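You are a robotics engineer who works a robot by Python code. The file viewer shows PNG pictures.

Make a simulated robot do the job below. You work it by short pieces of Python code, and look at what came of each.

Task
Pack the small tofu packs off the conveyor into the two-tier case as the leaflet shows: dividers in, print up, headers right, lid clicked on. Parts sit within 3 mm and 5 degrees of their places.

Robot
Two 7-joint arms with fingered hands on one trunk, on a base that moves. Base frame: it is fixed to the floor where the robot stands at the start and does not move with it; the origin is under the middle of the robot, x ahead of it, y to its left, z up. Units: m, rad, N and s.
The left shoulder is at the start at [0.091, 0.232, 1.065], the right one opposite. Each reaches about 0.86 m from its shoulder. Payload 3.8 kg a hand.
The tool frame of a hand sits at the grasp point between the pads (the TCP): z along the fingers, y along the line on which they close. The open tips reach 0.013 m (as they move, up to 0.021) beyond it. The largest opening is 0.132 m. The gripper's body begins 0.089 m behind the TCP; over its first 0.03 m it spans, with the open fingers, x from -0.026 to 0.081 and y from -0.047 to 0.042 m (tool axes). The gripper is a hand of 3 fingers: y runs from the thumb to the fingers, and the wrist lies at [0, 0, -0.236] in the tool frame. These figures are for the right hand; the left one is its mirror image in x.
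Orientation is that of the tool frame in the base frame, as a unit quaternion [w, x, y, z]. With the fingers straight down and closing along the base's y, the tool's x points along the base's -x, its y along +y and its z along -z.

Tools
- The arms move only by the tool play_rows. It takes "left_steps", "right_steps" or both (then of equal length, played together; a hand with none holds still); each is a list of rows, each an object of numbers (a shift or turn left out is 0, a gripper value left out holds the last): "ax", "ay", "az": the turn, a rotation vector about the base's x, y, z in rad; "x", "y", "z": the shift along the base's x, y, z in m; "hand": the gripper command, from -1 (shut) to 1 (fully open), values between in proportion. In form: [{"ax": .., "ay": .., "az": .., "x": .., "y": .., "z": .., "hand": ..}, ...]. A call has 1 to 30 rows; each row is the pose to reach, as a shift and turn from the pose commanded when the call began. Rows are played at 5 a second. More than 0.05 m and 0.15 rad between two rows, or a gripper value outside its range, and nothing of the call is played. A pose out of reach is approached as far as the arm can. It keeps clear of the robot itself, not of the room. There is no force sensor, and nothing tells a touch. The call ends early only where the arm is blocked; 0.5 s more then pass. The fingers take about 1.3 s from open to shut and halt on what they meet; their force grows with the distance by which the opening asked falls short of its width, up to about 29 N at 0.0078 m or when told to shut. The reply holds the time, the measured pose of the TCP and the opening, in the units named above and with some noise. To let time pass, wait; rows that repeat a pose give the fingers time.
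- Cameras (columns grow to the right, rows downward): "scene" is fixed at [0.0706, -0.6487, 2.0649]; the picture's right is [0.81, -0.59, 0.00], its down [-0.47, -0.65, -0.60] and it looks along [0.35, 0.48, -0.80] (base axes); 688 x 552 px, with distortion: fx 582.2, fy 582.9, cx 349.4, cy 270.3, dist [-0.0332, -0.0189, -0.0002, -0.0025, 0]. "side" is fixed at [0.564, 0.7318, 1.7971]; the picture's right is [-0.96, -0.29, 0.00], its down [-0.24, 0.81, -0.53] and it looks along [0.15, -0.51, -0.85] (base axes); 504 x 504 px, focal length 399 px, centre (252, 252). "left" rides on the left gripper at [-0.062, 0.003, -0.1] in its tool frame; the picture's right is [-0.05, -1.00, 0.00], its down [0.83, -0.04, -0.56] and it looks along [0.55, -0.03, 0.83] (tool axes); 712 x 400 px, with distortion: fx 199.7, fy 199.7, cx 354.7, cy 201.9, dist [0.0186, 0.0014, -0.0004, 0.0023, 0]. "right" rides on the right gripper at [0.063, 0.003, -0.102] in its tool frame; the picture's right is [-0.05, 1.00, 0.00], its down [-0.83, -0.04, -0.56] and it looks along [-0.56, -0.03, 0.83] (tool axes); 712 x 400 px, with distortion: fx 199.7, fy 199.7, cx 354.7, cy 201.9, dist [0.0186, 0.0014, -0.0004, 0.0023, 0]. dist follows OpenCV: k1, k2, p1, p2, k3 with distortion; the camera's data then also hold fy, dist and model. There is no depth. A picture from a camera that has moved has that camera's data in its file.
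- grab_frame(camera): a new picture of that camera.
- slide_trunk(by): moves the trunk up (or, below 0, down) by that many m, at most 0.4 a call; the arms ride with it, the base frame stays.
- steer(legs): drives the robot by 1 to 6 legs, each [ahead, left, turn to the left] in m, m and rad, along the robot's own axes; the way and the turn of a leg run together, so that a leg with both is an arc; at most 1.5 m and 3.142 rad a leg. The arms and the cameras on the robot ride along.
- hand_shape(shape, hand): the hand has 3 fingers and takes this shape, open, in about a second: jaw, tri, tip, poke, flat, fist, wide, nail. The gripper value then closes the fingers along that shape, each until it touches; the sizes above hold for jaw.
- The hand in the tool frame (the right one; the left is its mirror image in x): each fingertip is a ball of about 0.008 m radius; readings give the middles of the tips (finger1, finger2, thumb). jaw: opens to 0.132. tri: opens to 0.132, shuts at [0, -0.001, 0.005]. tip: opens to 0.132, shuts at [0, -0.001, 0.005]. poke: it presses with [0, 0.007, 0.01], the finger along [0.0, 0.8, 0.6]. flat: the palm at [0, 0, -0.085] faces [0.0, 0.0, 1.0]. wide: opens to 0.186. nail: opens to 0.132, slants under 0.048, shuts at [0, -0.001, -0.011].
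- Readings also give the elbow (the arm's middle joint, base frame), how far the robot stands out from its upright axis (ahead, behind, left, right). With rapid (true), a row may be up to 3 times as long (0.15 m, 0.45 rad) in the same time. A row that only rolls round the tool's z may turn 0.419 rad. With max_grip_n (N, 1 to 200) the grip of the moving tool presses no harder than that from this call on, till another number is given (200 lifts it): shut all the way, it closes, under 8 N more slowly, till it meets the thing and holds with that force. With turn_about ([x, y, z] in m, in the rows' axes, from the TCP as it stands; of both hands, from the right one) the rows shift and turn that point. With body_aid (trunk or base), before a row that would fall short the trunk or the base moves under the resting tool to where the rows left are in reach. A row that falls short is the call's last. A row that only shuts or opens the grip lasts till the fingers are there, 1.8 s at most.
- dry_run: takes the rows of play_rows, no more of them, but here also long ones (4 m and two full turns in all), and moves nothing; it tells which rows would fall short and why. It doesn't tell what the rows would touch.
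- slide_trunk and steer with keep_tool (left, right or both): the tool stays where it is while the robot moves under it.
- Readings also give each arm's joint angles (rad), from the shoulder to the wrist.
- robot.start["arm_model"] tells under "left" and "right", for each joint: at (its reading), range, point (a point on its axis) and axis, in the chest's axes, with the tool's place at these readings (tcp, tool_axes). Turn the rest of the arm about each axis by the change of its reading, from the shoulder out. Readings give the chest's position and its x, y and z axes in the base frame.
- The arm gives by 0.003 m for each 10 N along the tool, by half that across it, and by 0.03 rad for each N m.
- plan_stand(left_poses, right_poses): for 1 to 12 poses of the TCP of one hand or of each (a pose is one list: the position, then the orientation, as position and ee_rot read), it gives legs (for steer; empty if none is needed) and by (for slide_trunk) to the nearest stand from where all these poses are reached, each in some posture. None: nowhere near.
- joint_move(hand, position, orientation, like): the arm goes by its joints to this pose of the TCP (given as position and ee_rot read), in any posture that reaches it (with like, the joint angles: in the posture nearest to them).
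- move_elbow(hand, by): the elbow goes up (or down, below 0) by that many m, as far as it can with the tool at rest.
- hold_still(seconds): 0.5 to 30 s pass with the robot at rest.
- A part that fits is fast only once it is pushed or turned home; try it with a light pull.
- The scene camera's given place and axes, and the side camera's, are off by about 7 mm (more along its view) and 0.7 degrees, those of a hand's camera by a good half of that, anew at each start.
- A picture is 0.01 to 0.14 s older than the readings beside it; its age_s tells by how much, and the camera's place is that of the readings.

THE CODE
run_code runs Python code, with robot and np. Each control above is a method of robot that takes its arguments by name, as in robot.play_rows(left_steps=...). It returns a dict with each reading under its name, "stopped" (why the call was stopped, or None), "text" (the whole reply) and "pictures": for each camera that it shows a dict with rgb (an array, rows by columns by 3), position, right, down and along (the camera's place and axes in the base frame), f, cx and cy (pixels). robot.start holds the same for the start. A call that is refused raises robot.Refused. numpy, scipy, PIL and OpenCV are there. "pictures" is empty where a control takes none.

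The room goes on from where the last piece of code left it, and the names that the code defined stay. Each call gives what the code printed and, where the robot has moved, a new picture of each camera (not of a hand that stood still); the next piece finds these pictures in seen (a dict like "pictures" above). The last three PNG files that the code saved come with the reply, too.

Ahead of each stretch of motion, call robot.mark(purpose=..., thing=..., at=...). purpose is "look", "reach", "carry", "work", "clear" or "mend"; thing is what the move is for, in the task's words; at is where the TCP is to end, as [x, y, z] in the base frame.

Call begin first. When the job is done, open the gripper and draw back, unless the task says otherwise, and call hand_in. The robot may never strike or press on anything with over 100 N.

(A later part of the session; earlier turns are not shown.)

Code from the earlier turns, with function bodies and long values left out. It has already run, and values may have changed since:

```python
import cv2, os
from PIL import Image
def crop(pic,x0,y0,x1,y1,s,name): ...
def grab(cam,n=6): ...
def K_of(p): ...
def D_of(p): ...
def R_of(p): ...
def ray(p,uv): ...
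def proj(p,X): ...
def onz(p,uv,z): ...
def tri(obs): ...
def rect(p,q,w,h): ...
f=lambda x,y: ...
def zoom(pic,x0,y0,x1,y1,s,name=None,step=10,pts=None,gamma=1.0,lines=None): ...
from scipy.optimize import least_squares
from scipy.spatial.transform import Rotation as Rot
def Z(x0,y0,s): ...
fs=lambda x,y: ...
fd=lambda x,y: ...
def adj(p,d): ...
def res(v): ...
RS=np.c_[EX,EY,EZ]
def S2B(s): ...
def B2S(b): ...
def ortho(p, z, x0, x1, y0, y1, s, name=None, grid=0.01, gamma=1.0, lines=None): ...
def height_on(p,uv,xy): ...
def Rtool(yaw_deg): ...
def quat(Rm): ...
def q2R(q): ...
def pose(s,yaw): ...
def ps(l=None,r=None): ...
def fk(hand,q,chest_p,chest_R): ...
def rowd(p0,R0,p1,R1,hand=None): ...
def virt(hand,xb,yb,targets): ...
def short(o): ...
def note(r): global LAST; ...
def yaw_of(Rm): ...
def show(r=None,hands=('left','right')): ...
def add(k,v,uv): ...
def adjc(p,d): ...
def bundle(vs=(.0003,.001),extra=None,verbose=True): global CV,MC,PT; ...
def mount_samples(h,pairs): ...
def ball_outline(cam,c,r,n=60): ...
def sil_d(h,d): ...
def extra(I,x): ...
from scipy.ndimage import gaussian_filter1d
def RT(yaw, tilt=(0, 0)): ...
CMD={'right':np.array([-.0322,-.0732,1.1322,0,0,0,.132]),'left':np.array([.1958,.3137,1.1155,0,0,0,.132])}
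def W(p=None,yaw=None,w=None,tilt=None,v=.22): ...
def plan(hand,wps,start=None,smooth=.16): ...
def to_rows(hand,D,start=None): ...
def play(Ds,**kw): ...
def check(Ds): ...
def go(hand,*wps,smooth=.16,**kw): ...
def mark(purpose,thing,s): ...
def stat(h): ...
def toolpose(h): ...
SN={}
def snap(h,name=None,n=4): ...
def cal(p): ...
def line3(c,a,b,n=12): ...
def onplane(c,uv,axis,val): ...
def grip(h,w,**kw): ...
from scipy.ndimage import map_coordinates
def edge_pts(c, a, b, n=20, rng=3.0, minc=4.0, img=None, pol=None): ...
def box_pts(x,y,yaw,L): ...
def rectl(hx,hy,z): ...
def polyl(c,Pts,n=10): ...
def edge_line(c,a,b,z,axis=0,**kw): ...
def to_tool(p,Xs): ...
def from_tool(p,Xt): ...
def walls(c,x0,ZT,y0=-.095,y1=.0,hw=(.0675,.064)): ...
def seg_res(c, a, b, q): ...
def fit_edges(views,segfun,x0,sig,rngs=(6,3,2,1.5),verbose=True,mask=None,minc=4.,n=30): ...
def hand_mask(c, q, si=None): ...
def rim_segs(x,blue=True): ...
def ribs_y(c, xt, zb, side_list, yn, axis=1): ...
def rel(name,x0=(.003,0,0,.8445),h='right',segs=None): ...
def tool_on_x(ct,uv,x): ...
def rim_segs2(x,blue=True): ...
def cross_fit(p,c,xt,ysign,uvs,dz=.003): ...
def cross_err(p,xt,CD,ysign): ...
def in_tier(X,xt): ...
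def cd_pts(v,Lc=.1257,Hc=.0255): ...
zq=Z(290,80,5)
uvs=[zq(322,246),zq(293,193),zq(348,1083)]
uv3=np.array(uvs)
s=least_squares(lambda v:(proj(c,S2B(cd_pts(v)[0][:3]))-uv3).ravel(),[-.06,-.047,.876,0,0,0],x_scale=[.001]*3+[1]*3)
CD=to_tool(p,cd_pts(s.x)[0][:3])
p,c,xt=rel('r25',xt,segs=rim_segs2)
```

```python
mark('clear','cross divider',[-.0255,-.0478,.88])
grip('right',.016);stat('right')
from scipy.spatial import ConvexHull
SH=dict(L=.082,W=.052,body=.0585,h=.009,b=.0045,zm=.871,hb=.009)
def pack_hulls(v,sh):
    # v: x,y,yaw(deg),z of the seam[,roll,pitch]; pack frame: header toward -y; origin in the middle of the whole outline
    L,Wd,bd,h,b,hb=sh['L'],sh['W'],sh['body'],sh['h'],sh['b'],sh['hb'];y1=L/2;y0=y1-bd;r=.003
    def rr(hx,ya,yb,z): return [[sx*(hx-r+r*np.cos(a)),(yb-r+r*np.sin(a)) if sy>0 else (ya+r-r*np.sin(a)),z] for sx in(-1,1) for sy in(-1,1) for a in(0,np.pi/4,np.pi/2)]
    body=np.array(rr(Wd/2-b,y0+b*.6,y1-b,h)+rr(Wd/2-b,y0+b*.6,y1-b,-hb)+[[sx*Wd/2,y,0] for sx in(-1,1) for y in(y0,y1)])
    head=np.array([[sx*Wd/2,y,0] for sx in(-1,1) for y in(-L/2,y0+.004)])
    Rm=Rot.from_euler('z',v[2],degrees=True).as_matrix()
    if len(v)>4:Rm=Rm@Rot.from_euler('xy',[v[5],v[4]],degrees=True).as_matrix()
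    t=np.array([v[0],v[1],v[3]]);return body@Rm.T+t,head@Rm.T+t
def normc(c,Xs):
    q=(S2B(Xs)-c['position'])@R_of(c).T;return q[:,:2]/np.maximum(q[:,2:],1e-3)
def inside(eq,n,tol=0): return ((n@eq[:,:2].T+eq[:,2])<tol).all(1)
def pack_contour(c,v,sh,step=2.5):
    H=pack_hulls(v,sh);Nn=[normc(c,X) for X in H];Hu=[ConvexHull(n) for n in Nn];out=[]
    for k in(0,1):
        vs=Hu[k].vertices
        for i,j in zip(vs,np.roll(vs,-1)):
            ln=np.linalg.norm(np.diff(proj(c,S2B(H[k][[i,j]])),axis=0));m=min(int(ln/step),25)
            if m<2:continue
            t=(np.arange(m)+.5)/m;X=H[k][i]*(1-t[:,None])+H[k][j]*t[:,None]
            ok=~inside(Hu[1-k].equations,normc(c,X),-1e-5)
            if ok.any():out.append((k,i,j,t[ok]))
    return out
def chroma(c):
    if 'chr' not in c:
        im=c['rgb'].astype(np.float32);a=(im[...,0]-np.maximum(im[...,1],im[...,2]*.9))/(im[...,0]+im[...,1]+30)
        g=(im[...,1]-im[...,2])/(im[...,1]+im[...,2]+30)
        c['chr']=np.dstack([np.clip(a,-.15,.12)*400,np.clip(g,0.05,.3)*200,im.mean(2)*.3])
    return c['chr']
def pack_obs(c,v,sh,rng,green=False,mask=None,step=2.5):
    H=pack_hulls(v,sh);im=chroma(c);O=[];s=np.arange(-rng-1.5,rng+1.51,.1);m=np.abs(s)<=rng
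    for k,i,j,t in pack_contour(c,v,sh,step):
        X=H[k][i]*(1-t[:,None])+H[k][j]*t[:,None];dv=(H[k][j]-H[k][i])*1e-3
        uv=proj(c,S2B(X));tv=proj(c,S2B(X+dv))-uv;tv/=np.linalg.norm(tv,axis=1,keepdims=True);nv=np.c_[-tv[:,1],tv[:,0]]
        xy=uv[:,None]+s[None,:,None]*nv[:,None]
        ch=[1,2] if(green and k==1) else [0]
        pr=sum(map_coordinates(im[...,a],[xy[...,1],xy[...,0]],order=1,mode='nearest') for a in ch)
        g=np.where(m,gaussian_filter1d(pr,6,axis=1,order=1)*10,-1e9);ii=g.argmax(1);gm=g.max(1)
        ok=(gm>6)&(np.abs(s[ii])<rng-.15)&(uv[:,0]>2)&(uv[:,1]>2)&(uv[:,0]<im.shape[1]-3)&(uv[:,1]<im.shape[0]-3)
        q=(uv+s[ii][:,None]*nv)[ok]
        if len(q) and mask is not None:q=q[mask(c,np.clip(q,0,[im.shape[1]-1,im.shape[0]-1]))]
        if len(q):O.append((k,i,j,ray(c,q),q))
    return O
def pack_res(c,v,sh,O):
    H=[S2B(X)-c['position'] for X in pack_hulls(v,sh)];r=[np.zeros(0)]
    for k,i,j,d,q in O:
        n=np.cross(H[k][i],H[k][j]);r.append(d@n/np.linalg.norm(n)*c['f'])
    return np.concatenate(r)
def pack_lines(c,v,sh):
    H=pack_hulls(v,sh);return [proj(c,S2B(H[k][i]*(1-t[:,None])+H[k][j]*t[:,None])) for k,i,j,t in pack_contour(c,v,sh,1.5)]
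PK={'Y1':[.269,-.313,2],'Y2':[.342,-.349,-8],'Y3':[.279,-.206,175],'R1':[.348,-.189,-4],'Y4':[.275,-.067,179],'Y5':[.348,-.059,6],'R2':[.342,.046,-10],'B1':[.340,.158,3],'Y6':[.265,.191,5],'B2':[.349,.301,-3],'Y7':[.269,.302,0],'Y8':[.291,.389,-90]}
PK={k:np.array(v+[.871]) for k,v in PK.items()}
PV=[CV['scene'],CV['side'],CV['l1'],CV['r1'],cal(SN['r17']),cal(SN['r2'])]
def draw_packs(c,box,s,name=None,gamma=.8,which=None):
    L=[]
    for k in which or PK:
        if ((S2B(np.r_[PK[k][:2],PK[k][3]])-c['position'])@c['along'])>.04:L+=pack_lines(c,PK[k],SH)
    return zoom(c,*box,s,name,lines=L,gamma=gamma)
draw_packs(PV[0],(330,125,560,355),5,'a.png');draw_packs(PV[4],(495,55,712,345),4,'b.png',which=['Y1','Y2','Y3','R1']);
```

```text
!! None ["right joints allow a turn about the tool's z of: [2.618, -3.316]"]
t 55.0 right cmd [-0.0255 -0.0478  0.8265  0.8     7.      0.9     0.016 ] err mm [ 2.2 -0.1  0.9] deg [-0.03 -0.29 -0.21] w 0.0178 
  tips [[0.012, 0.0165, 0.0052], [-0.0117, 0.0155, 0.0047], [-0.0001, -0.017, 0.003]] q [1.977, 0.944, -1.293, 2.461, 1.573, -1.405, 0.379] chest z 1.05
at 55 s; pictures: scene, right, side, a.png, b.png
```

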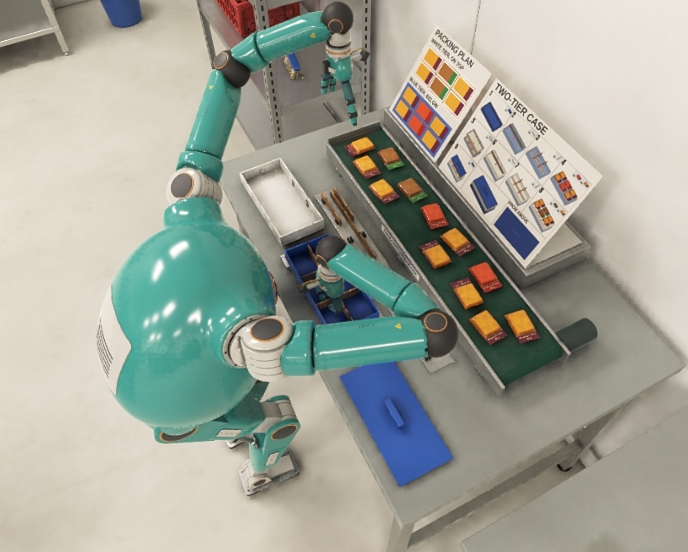

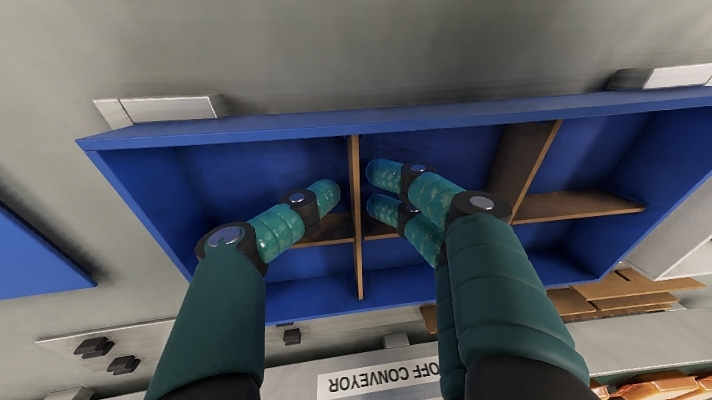

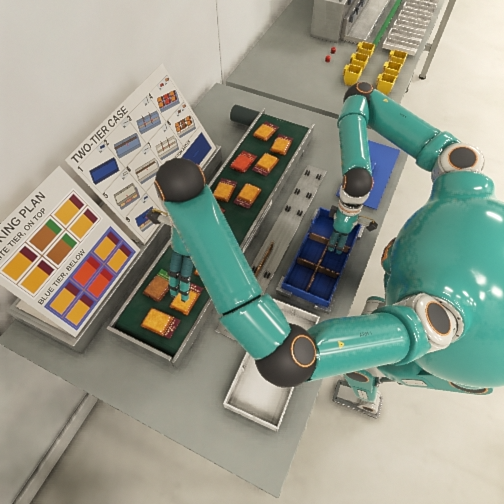

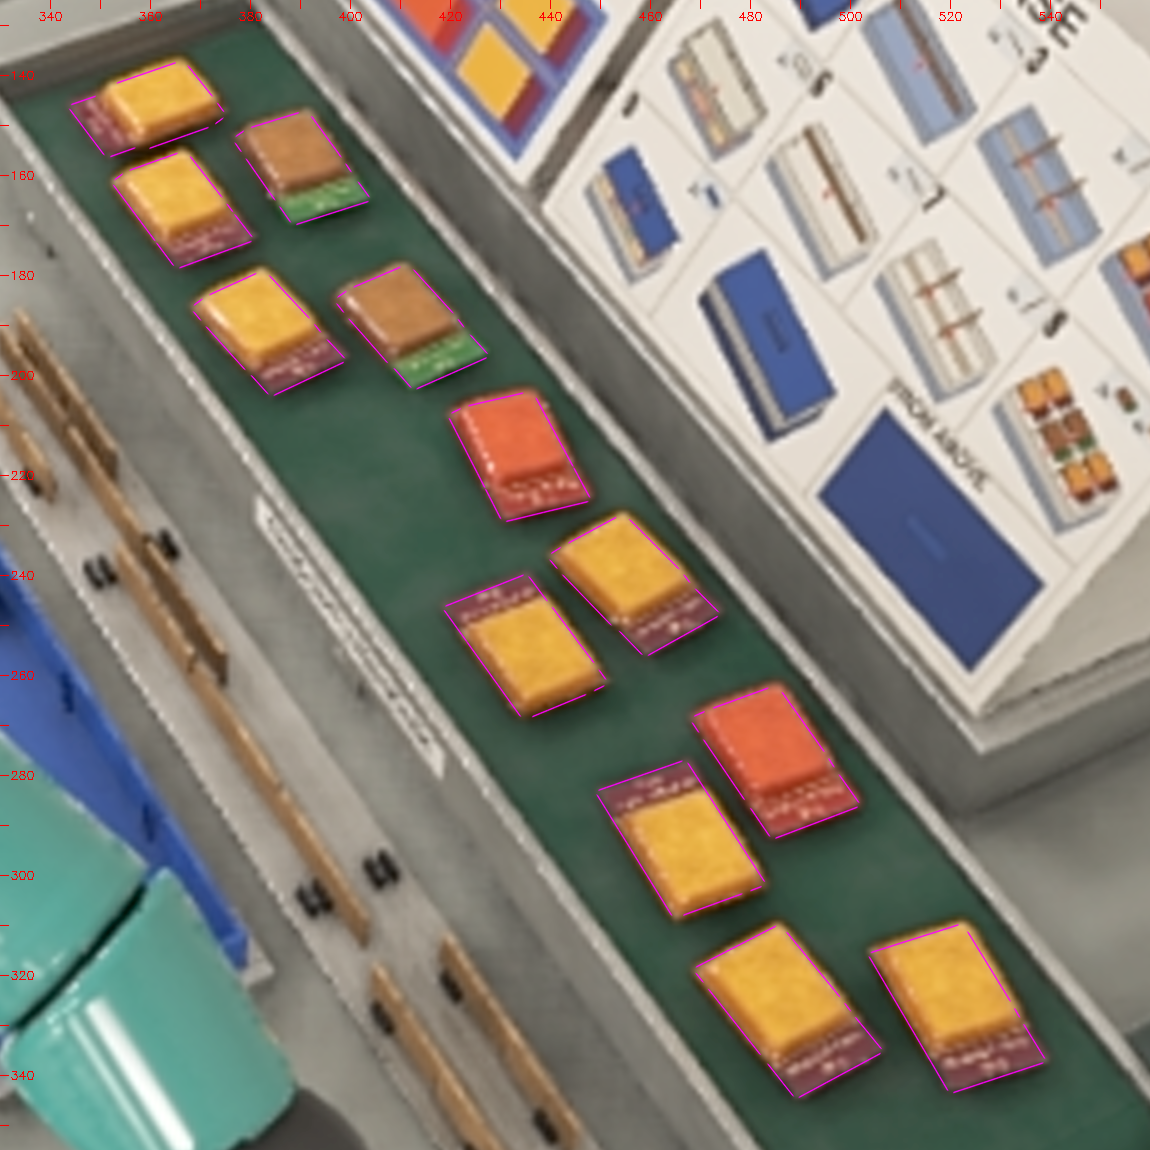

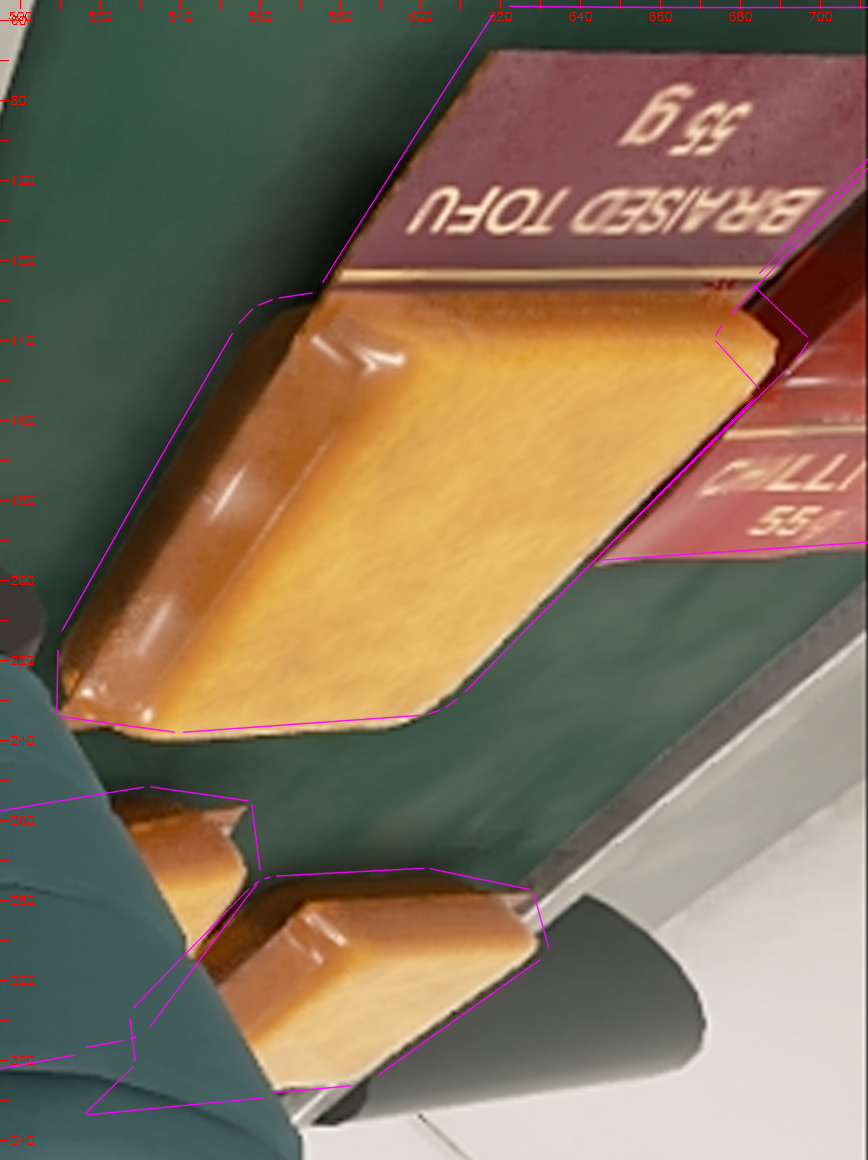

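```python
keys=list(PK);sk=['L','W','body','h','b','hb']
VIS=[keys,keys,['Y8','Y7','Y6','B2','B1','R2','Y4','Y5'],['Y1','Y2','Y3','R1','Y4','Y5','R2'],['Y3'],['Y4']]
def unpack(x):
    sh=dict(SH);sh.update(zip(sk,x[:6]));pk={k:np.r_[x[7+3*i:10+3*i],x[6]] for i,k in enumerate(keys)}
    cs=[dict(c,position=c['position']+x[43+3*j:46+3*j]) for j,c in enumerate(PV)];return sh,pk,cs
for c_ in PV:chroma(c_)
x0=np.r_[[SH[k] for k in sk],.871,np.concatenate([PK[k][:3] for k in keys]),np.zeros(3*len(PV))];x=x0.copy()
sig=np.r_[[.003]*7,[.005,.005,5]*12,[.001]*(3*len(PV))]
for rg in(3,2,1.5):
    sh,pk,cs=unpack(x)
    OB=[(j,k,pack_obs(cs[j],pk[k],sh,rg*(3 if j>3 else 1),green=k[0]=='B',step=6 if j>3 else 2.5)) for j in range(len(PV)) for k in VIS[j]]
    def res(z):
        sh,pk,cs=unpack(x0+z*sig);return np.concatenate([pack_res(cs[j],pk[k],sh,O)/(.8 if j>3 else .4) for j,k,O in OB]+[z])
    so=least_squares(res,(x-x0)/sig,loss='cauchy',max_nfev=12);x=x0+so.x*sig
sh,pk,cs=unpack(x);print({k:round(v*1000,1) for k,v in sh.items()},x[6],x[43:].reshape(-1,3)*1000)
SH=sh;PK=pk
for k in keys:print(k,PK[k])
draw_packs(cs[2],(260,0,712,100),3,'a.png');draw_packs(cs[4],(495,55,712,345),4,'b.png',which=['Y1','Y2','Y3','R1']);draw_packs(cs[5],(0,0,200,345),4,'c.png',which=['Y4','R2']);
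```

```text
{'L': np.float64(86.4), 'W': np.float64(55.9), 'body': np.float64(61.5), 'h': np.float64(7.8), 'b': np.float64(0.5), 'zm': 871.0, 'hb': np.float64(4.8)} 0.8704613736405826 [[ 0.1488 -1.2773  0.058 ]
 [-0.1383 -0.3709 -0.7089]
 [-0.5873  1.0797  3.885 ]
 [ 0.4653  0.0677  0.2675]
 [-8.6244  5.7316  6.1834]
 [-3.5904  1.5159 -0.183 ]]
Y1 [ 0.2696 -0.3148  3.3859  0.8705]
Y2 [ 0.3435 -0.3504 -8.4788  0.8705]
Y3 [  0.2802  -0.2076 174.1852   0.8705]
R1 [ 0.3494 -0.1903 -4.4014  0.8705]
Y4 [  0.2753  -0.0674 178.7405   0.8705]
Y5 [ 0.3495 -0.0602  6.8021  0.8705]
R2 [  0.3439   0.0433 -10.4753   0.8705]
B1 [0.3399 0.1574 4.142  0.8705]
Y6 [0.2657 0.1911 5.6603 0.8705]
B2 [ 0.3506  0.301  -4.4945  0.8705]
Y7 [0.2695 0.3024 0.2498 0.8705]
Y8 [  0.2927   0.3907 -89.3341   0.8705]
at 55 s; pictures: a.png, b.png, c.png
```

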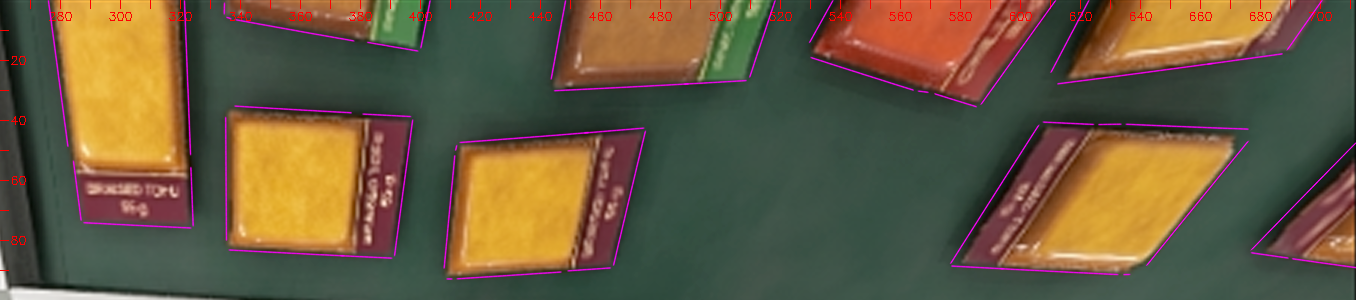

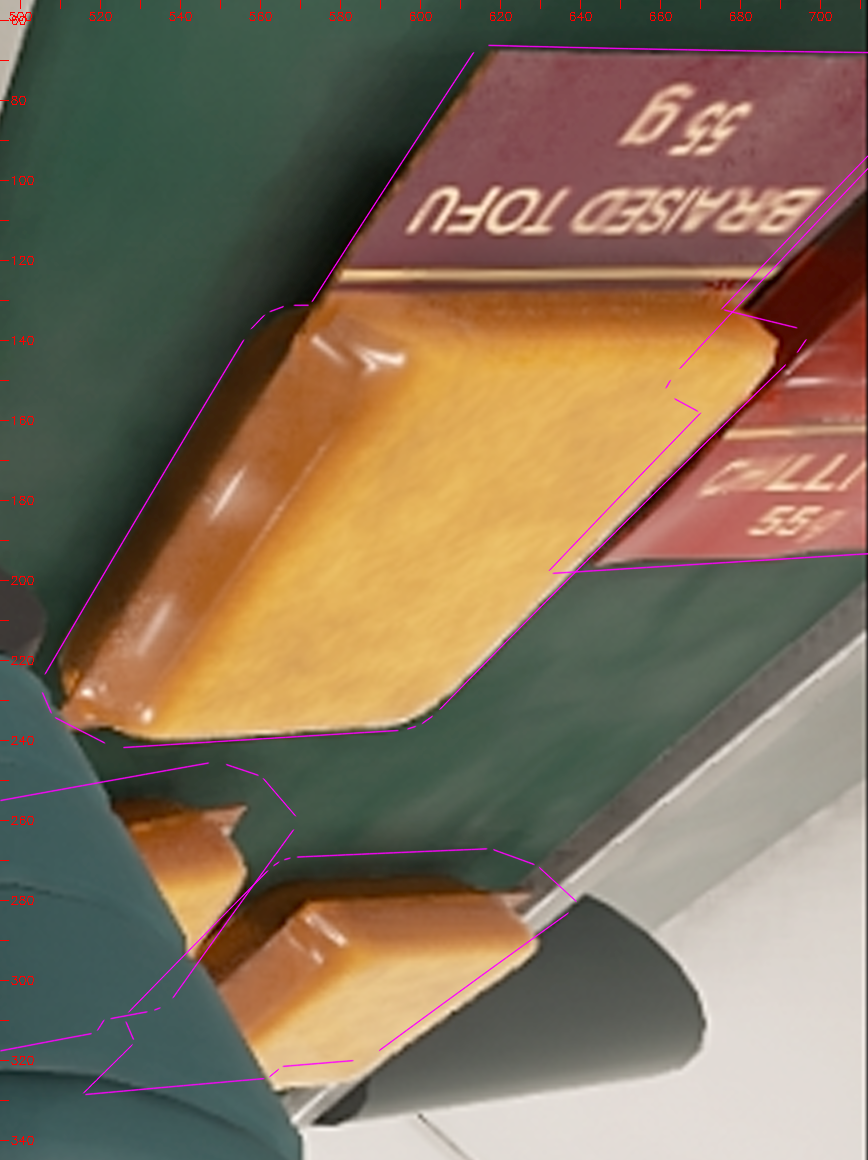

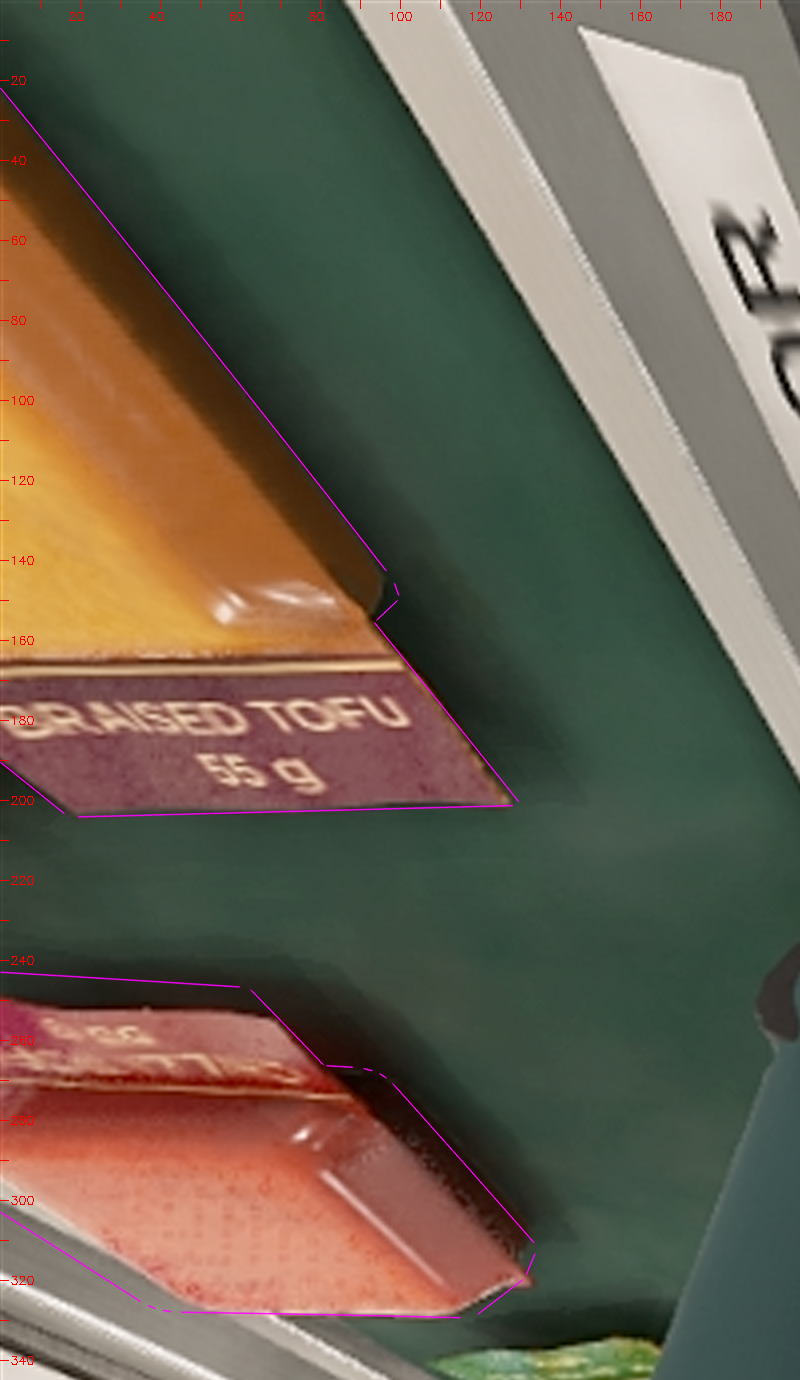

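```python
SH=dict(L=.081,W=.0515,body=.058,h=.008,b=.004,zm=.8705,hb=.008)
def chroma(c):
    if 'chr2' not in c:
        im=c['rgb'].astype(np.float32)
        c['chr2']=np.dstack([(im[...,0]-im[...,1]*.75-im[...,2]*.25)*1.2,(im[...,1]-im[...,2])*.8,im.mean(2)*.4])
    return c['chr2']
GOFF=.011   # middle of the pack's body, from the middle of its outline toward the tail
def grasp_xy(v,off=GOFF):
    a=np.radians(v[2]);return v[:2]+off*np.array([-np.sin(a),np.cos(a)])
BIAS={'right':np.array([.0016,.0003,.0003]),'left':np.zeros(3)}
g=grasp_xy(PK['Y1'])-BIAS['right'][:2]
mark('reach','yellow tofu pack',[g[0],g[1],.877])
go('right',W([-.0255,-.0478,.885],v=.15),W([.13,-.185,.925],48,.04,tilt=(3,0)),W([g[0],g[1],.925],93.4,.062,tilt=(0,0)),W([g[0],g[1],.902],v=.1));stat('right')
p=snap('right','r26');c=cal(p)
draw_packs(c,(150,40,560,330),3.3,'a.png',which=['Y1','Y2','Y3']);
```

```text
!! None ["right joints allow a turn about the tool's z of: [5.585, -0.349]"]
t 59.1 right cmd [ 0.2674 -0.3042  0.902  93.4     0.      0.      0.062 ] err mm [ 0.3  0.7 -1.2] deg [ 0.07  0.09 -0.08] w 0.0606 
  tips [[0.0116, 0.0374, 0.0049], [-0.0117, 0.0384, 0.0051], [-0.0002, -0.0391, 0.0034]] q [1.911, 1.25, -1.126, 1.395, 1.653, -1.73, -2.601] chest z 1.0467
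snap r26 read [ 0.3  0.7 -1.2] [ 0.07  0.09 -0.08] cam [ 1.5 -0.3 -0.2] [0.02 0.1  0.01]
at 59 s; pictures: scene, right, side, a.png
```

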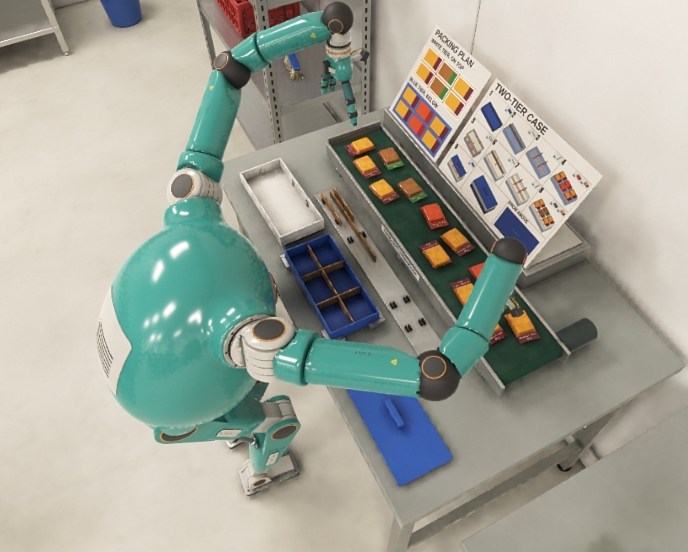

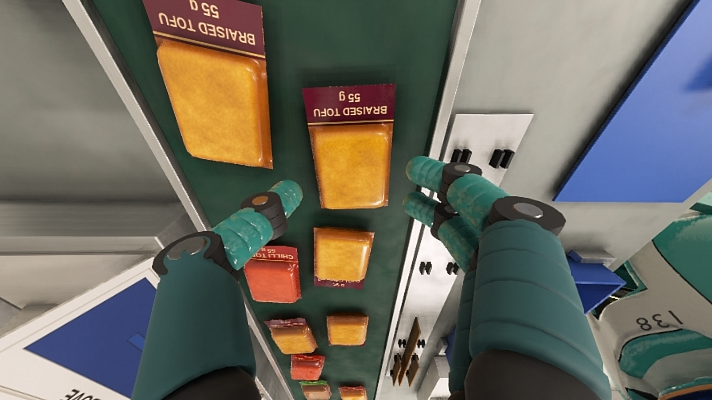

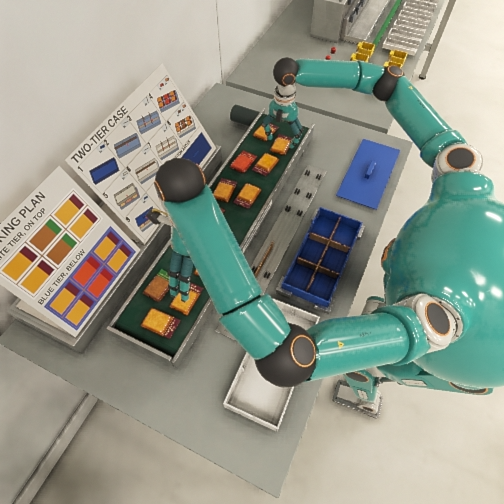

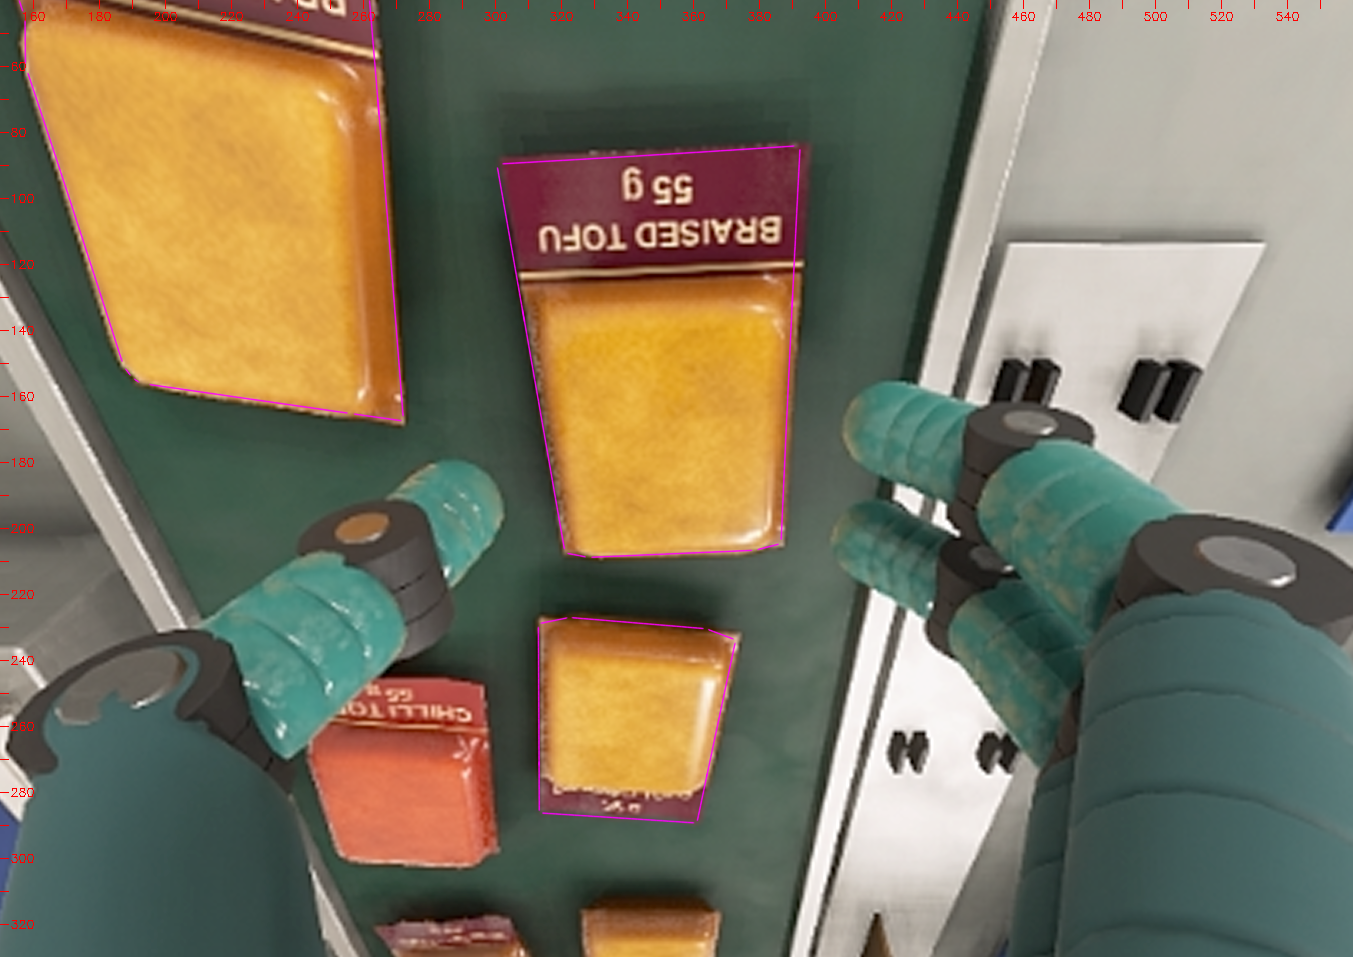

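```python
def fit_pack(c,v0,sh=None,free=(0,1,2),sig=(.004,.004,4,.003,4,4),green=False,rngs=(6,3,1.5),mask=hand_mask,shape=()):
    sh0=dict(sh or SH);v0=np.array(v0,float);free=list(free);sg=np.array(sig)[free];z=np.zeros(len(free)+len(shape));chroma(c)
    def un(z):
        v=v0.copy();v[free]+=z[:len(free)]*sg;s_=dict(sh0)
        for k,a in zip(shape,z[len(free):]):s_[k]+=a*.002
        return v,s_
    for rg in rngs:
        v,s_=un(z);Ob=pack_obs(c,v,s_,rg,green,mask)
        so=least_squares(lambda z:np.r_[pack_res(c,*un(z),Ob)/.4,z],z,loss='cauchy' if rg<4 else 'soft_l1',max_nfev=20);z=so.x
    v,s_=un(z);r=pack_res(c,v,s_,Ob)
    return (v,s_,len(r),np.median(np.abs(r))) if shape else (v,len(r),np.median(np.abs(r)))
def belt_mask(c,q):
    im=c['rgb'].astype(int);teal=(im[...,1]>im[...,0]+12)&(im[...,1]>im[...,2]-12)&(im[...,1]>105)
    m=cv2.dilate(teal.astype(np.uint8),np.ones((7,7),np.uint8));qi=np.round(q).astype(int);return m[qi[:,1],qi[:,0]]==0
for k in('Y1','Y2','Y3','R1'):
    v,s_,n,e=fit_pack(c,PK[k],mask=belt_mask,shape=('L','W','h'));print(k,PK[k],v,{a:round(s_[a]*1000,1) for a in('L','W','h')},n,round(e,2))
zq=Z(150,40,3.3);print(onplane(c,[zq(500,157),zq(810,144),zq(520,275),zq(803,264),zq(564,554),zq(785,547),zq(404,423)],2,.8705)*1000,B2S(p['tool'][0]))
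```

```text
Y1 [ 0.2696 -0.3148  3.3859  0.8705] [ 0.2689 -0.3151  2.5989  0.8705] {'L': np.float64(81.7), 'W': np.float64(52.3), 'h': np.float64(8.5)} 140 0.18
Y2 [ 0.3435 -0.3504 -8.4788  0.8705] [ 0.3434 -0.3504 -9.0994  0.8705] {'L': np.float64(82.6), 'W': np.float64(52.6), 'h': np.float64(7.9)} 128 0.07
Y3 [  0.2802  -0.2076 174.1852   0.8705] [  0.2794  -0.2083 174.1476   0.8705] {'L': np.float64(80.3), 'W': np.float64(51.8), 'h': np.float64(8.0)} 87 0.1
R1 [ 0.3494 -0.1903 -4.4014  0.8705] [ 0.3483 -0.1918 -5.1928  0.8705] {'L': np.float64(79.9), 'W': np.float64(51.4), 'h': np.float64(8.8)} 60 0.08
[[ 296.9329 -354.732   870.5   ]
 [ 244.5792 -356.9677  870.5   ]
 [ 295.8771 -335.8455  870.5   ]
 [ 243.4723 -338.1117  870.5   ]
 [ 293.0812 -272.4455  870.5   ]
 [ 240.3371 -274.8399  870.5   ]
 [ 323.9371 -305.9884  870.5   ]] [ 0.2683 -0.3039  0.9013]
at 59 s; pictures: none, as the robot has not moved
```

```python
SH=dict(L=.082,W=.052,body=.059,h=.008,b=.004,zm=.8705,hb=.008)
for k in('Y1','Y2','Y3','R1'):PK[k]=fit_pack(c,PK[k],mask=belt_mask)[0]
go('right',W([.2669,-.3049,.8775],92.6,w=.060,v=.07),smooth=.1)
p=snap('right','r27');c=cal(p);v27=fit_pack(c,PK['Y1'],mask=belt_mask);print(v27,B2S(p['tool'][0]))
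grip('right',.030,max_grip_n=8);stat('right')
p=snap('right','r28');c=cal(p);v28=fit_pack(c,np.r_[PK['Y1'],0,0],mask=belt_mask,free=range(6));print(v28,B2S(p['tool'][0]))
Image.fromarray(np.hstack([zoom(SN[k],250,70,460,270,3.4) for k in('r27','r28')])).save('a.png')
```

```text
!! None ["right joints allow a turn about the tool's z of: [5.585, -0.349]"]
snap r27 read [ 1.   0.2 -1.7] [0.  0.  0.4] cam [ 2.   0.9 -0.6] [0.08 0.03 0.19]
(array([ 0.2691, -0.3143,  2.5819,  0.8705]), 130, np.float64(0.3117514789476678)) [ 0.2684 -0.3043  0.8763]
!! None ["right joints allow a turn about the tool's z of: [5.585, -0.349]"]
t 61.6 right cmd [ 0.2669 -0.3049  0.8775 92.6     0.      0.      0.03  ] err mm [ 1.   0.2 -1.9] deg [0.07 0.09 0.4 ] w 0.0469 
  tips [[0.0123, 0.0302, 0.0045], [-0.0126, 0.0307, 0.0047], [0.0002, -0.0323, 0.0046]] q [1.862, 1.25, -1.129, 1.414, 1.634, -1.682, -2.588] chest z 1.0467
snap r28 read [ 1.   0.2 -1.9] [0.07 0.09 0.4 ] cam [ 2.   1.  -0.9] [0.1  0.05 0.19]
(array([ 0.2684, -0.3144,  2.8744,  0.8715, -0.395 , -1.1219]), 121, np.float64(0.0760353107007228)) [ 0.2684 -0.3043  0.8761]
at 62 s; pictures: scene, right, side, a.png
```

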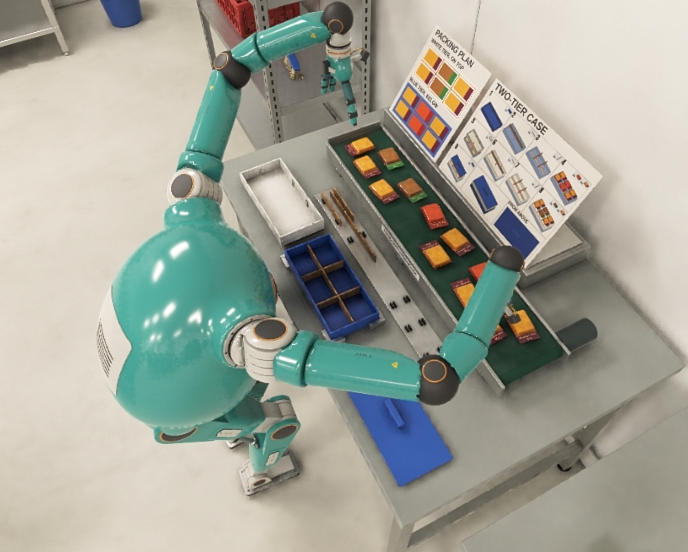

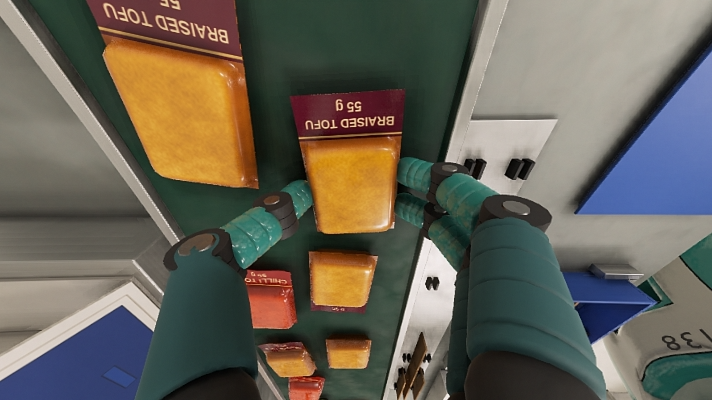

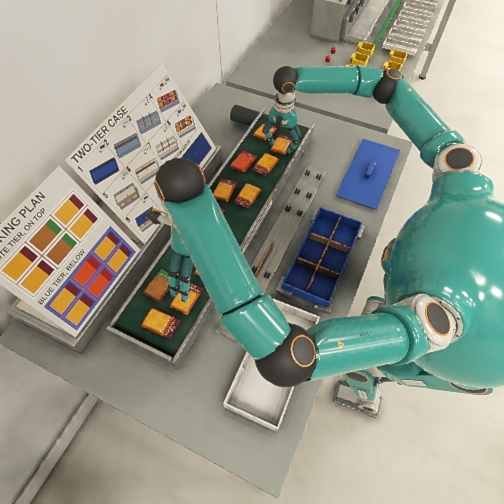

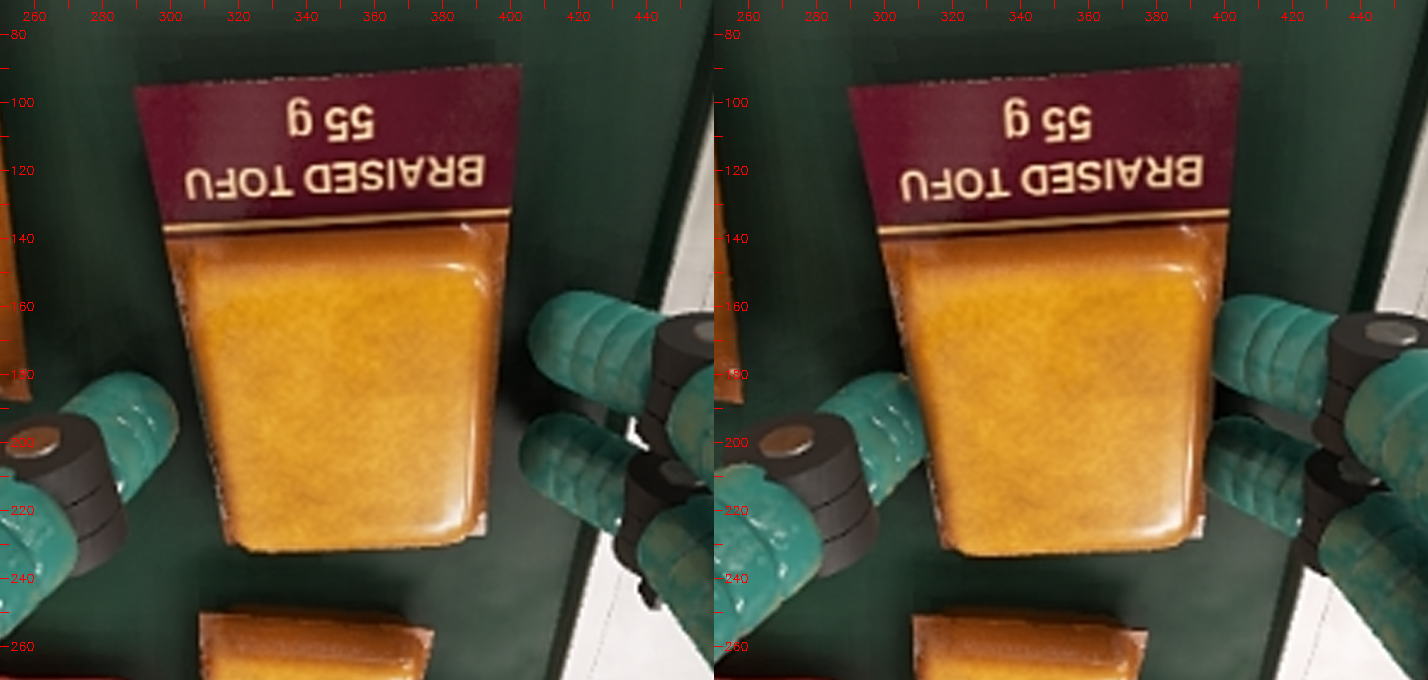

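```python
def pack_R(v): return Rot.from_euler('z',v[2],degrees=True).as_matrix()@(Rot.from_euler('xy',[v[5],v[4]],degrees=True).as_matrix() if len(v)>4 else np.eye(3))
def inhand(p,v):
    pt,Rt=p['tool'];return Rt.T@(S2B([v[0],v[1],v[3]])-pt),Rt.T@RS@pack_R(v)
def held_v(p,ih):
    pt,Rt=p['tool'];X=B2S(pt+Rt@ih[0]);Rm=RS.T@Rt@ih[1];e=Rot.from_matrix(Rm).as_euler('xyz',degrees=True)
    return np.array([X[0],X[1],e[2],X[2],e[1],e[0]])
def cell_xy(xt,i,j): return box_pts(xt[0],xt[1],xt[2],[[i*.0325,j*.095,0]])[0,:2]
def place_pose(h,ih,xt,i,j,yaw0):
    Rt=RT(yaw0);e=Rot.from_matrix(Rt@ih[1]).as_euler('xyz',degrees=True);yaw=yaw0+xt[2]-e[2]
    xy=cell_xy(xt,i,j)-(RT(yaw)@ih[0])[:2]-BIAS[h][:2]
    return np.r_[xy,xt[3]+.008+.0048+.0012],yaw
def cell_err(v,xt,i,j):
    d=in_tier([[v[0],v[1],v[3]]],xt)[0]-[i*32.5,j*95,0];a=(v[2]-xt[2]+180)%360-180
    print('   pack offset mm x %.1f y %.1f, seam z %.1f, yaw %.1f'%(*d,a),np.round(v[4:],1));return d,a
XB=np.array([.0028,.001,-.28,.8437])
IH=inhand(p,v28[0]);print(IH)
tp,yw=place_pose('right',IH,XB,1,-1,90);print(tp,yw)
mark('carry','yellow tofu pack',tp)
c0=CMD['right']
go('right',W([c0[0],c0[1],.915],v=.1),W([tp[0]+.03,tp[1]-.03,.905],yw),W([tp[0],tp[1],.885],v=.15),W(tp,v=.07));stat('right')
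p,c,xt=rel('r29',XB,segs=rim_segs)
v,n,e=fit_pack(c,held_v(p,IH),free=range(6),sig=(.002,.002,2,.002,3,3));print(n,e);cell_err(held_v(p,IH),xt,1,-1);cell_err(v,xt,1,-1)
zoom(p,200,20,560,330,3.8,'a.png',gamma=.75,lines=pack_lines(c,v,SH)+sum([polyl(c,[a,b],40) for a,b,_ in rim_segs(xt)],[]));
```

```text
(array([0.0101, 0.0005, 0.0046]), array([[ 0.0004, -0.9998, -0.0211],
       [-1.    , -0.0006,  0.008 ],
       [-0.008 ,  0.0211, -0.9997]]))
[ 0.0337 -0.0844  0.8577] 89.7421498993998
!! None ["right joints allow a turn about the tool's z of: [4.363, -1.571]"]
t 64.9 right cmd [ 0.0337 -0.0844  0.8577 89.7421  0.      0.      0.03  ] err mm [ 1.3  0.2 -0.6] deg [-0.01  0.16  0.01] w 0.0468 
  tips [[0.0123, 0.0302, 0.0045], [-0.0126, 0.0307, 0.0047], [-0.0006, -0.0308, 0.0044]] q [1.957, 1.009, -1.164, 2.295, 1.7, -1.616, -1.405] chest z 1.0483
snap r29 read [ 1.3  0.2 -0.6] [-0.01  0.16  0.01] cam [2.6 0.3 1.5] [ 0.    0.04 -0.03]
   rim [ 0.0032  0.0014 -0.3861  0.8431]  TCP above rim mm 15.01
114 0.08370561968144521
   pack offset mm x 0.1 y -0.4, seam z 10.4, yaw 0.1 [-0.4 -1.2]
   pack offset mm x 0.1 y -0.3, seam z 10.3, yaw 0.2 [-0.3 -1.3]
at 65 s; pictures: scene, right, side, a.png
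```

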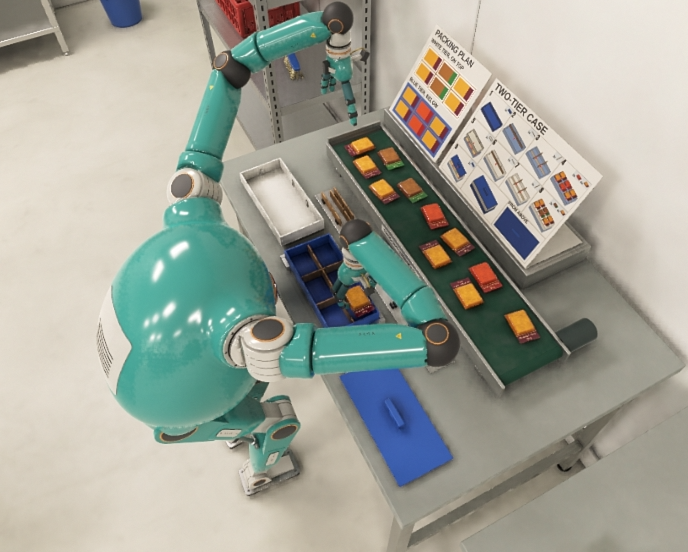

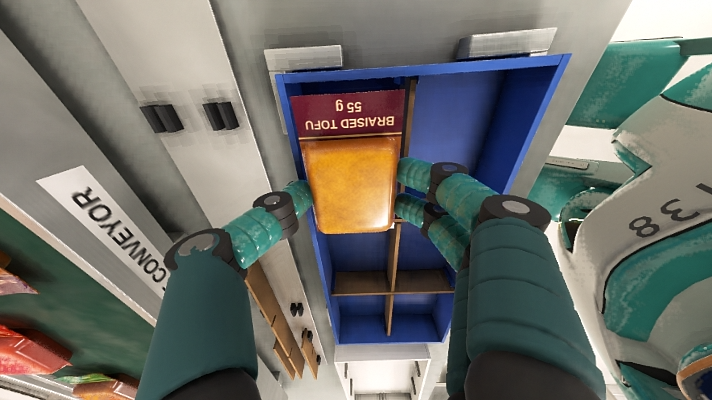

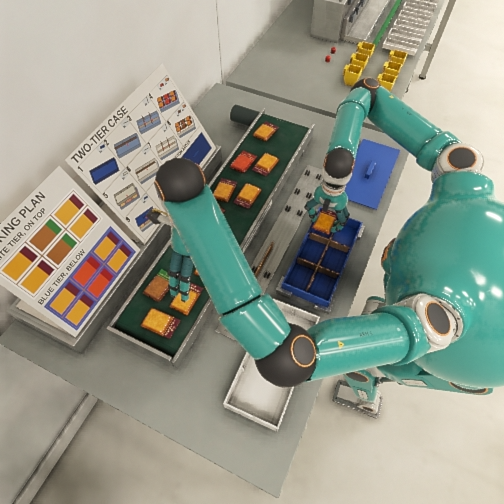

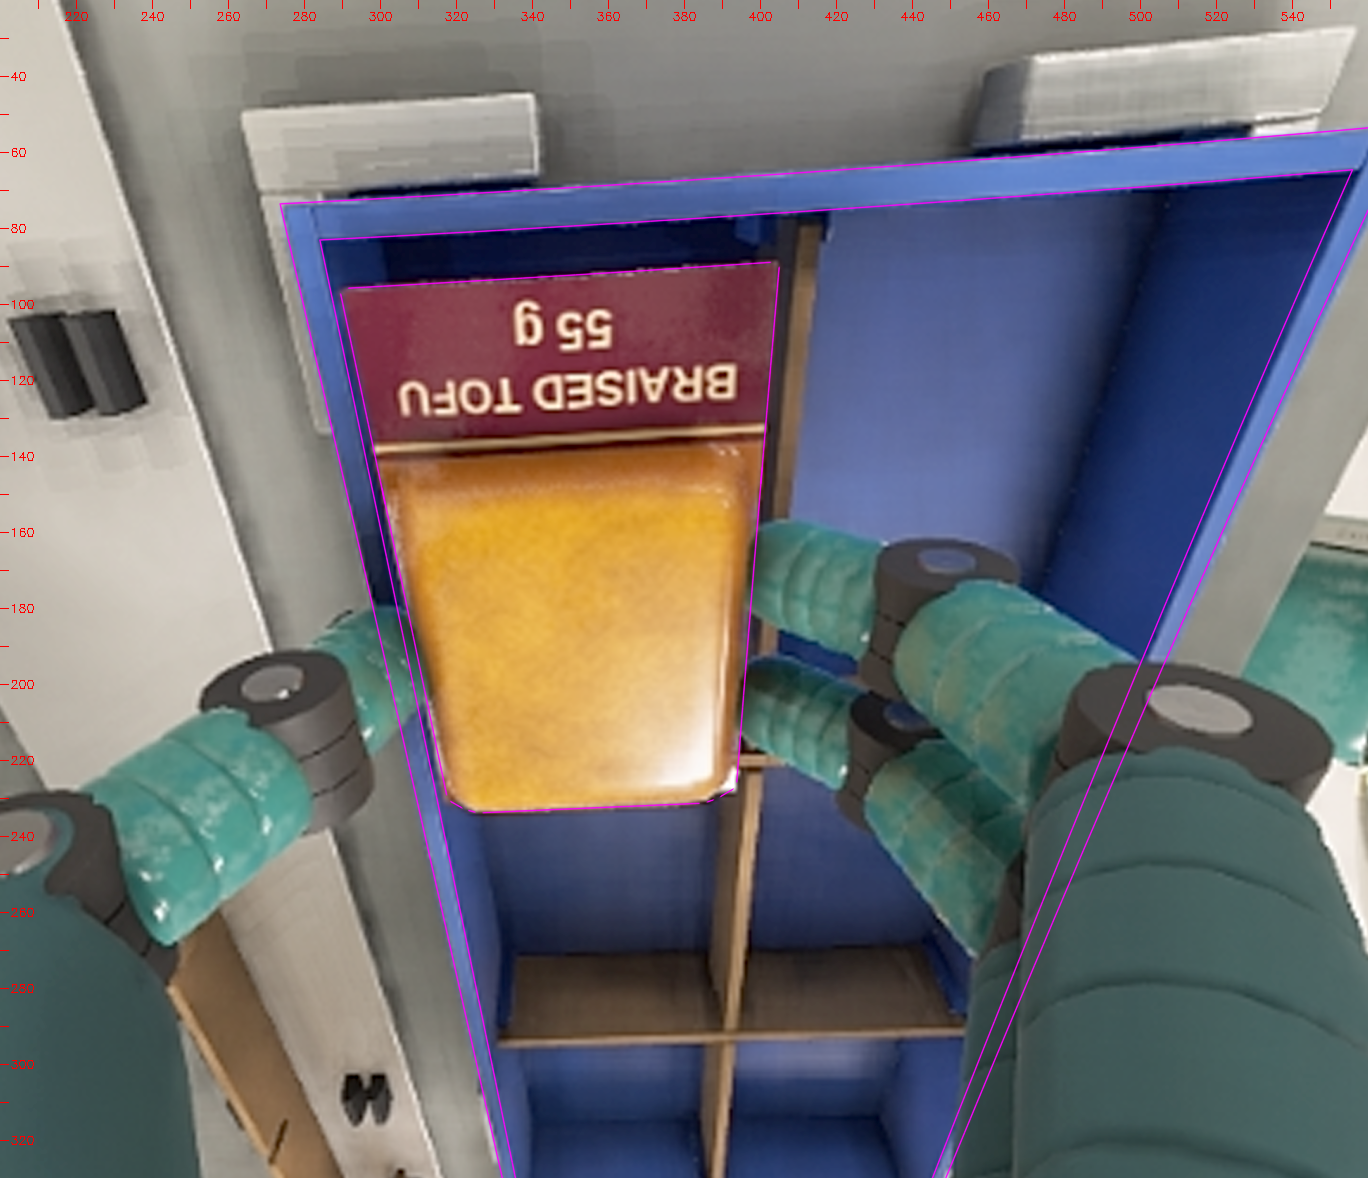

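```python
def release(h,dxyz=(0,0,0),dyaw=0,w=.060):
    D=CMD[h].copy();D[:3]+=dxyz;D[3]+=dyaw;E=D.copy();E[6]=w
    return play({h:np.array([D,D,E])}) if np.any(dxyz) or dyaw else play({h:E[None]})
def landed(name,h,xt,i,j,green=False,segs=rim_segs,img='a.png'):
    p,c,xt=rel(name,xt,h=h,segs=segs);xy=cell_xy(xt,i,j)
    v,n,e=fit_pack(c,[xy[0],xy[1],xt[2],xt[3]-.026,0,0],free=range(6),sig=(.004,.004,4,.002,2,2),green=green,rngs=(8,4,2,1.5));print('   n',n,'res %.2f'%e);cell_err(v,xt,i,j)
    zoom(p,220,30,500,280,4.5,img,gamma=.7,lines=pack_lines(c,v,SH));return p,c,xt,v
release('right',(0,.0002,-.0014));stat('right')
p,c,xt,v=landed('r30','right',xt,1,-1)
```

```text
!! None ["right joints allow a turn about the tool's z of: [4.363, -1.571]"]
t 66.5 right cmd [ 0.0337 -0.0842  0.8563 89.7421  0.      0.      0.06  ] err mm [ 0.5  0.1 -0.2] deg [-0.01  0.16  0.01] w 0.0591 
  tips [[0.0121, 0.0364, 0.0042], [-0.0125, 0.0386, 0.005], [0.0002, -0.0394, 0.0045]] q [1.957, 1.007, -1.166, 2.299, 1.696, -1.614, -1.401] chest z 1.0483
snap r30 read [ 0.5  0.1 -0.2] [-0.01  0.16  0.01] cam [0.7 0.3 1.9] [0.06 0.16 0.1 ]
   rim [ 0.0027  0.0013 -0.3189  0.8433]  TCP above rim mm 13.81
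   n 87 res 0.22
   pack offset mm x 0.5 y -4.2, seam z -19.0, yaw 0.5 [17.3 -1.8]
at 67 s; pictures: scene, right, side, a.png
```

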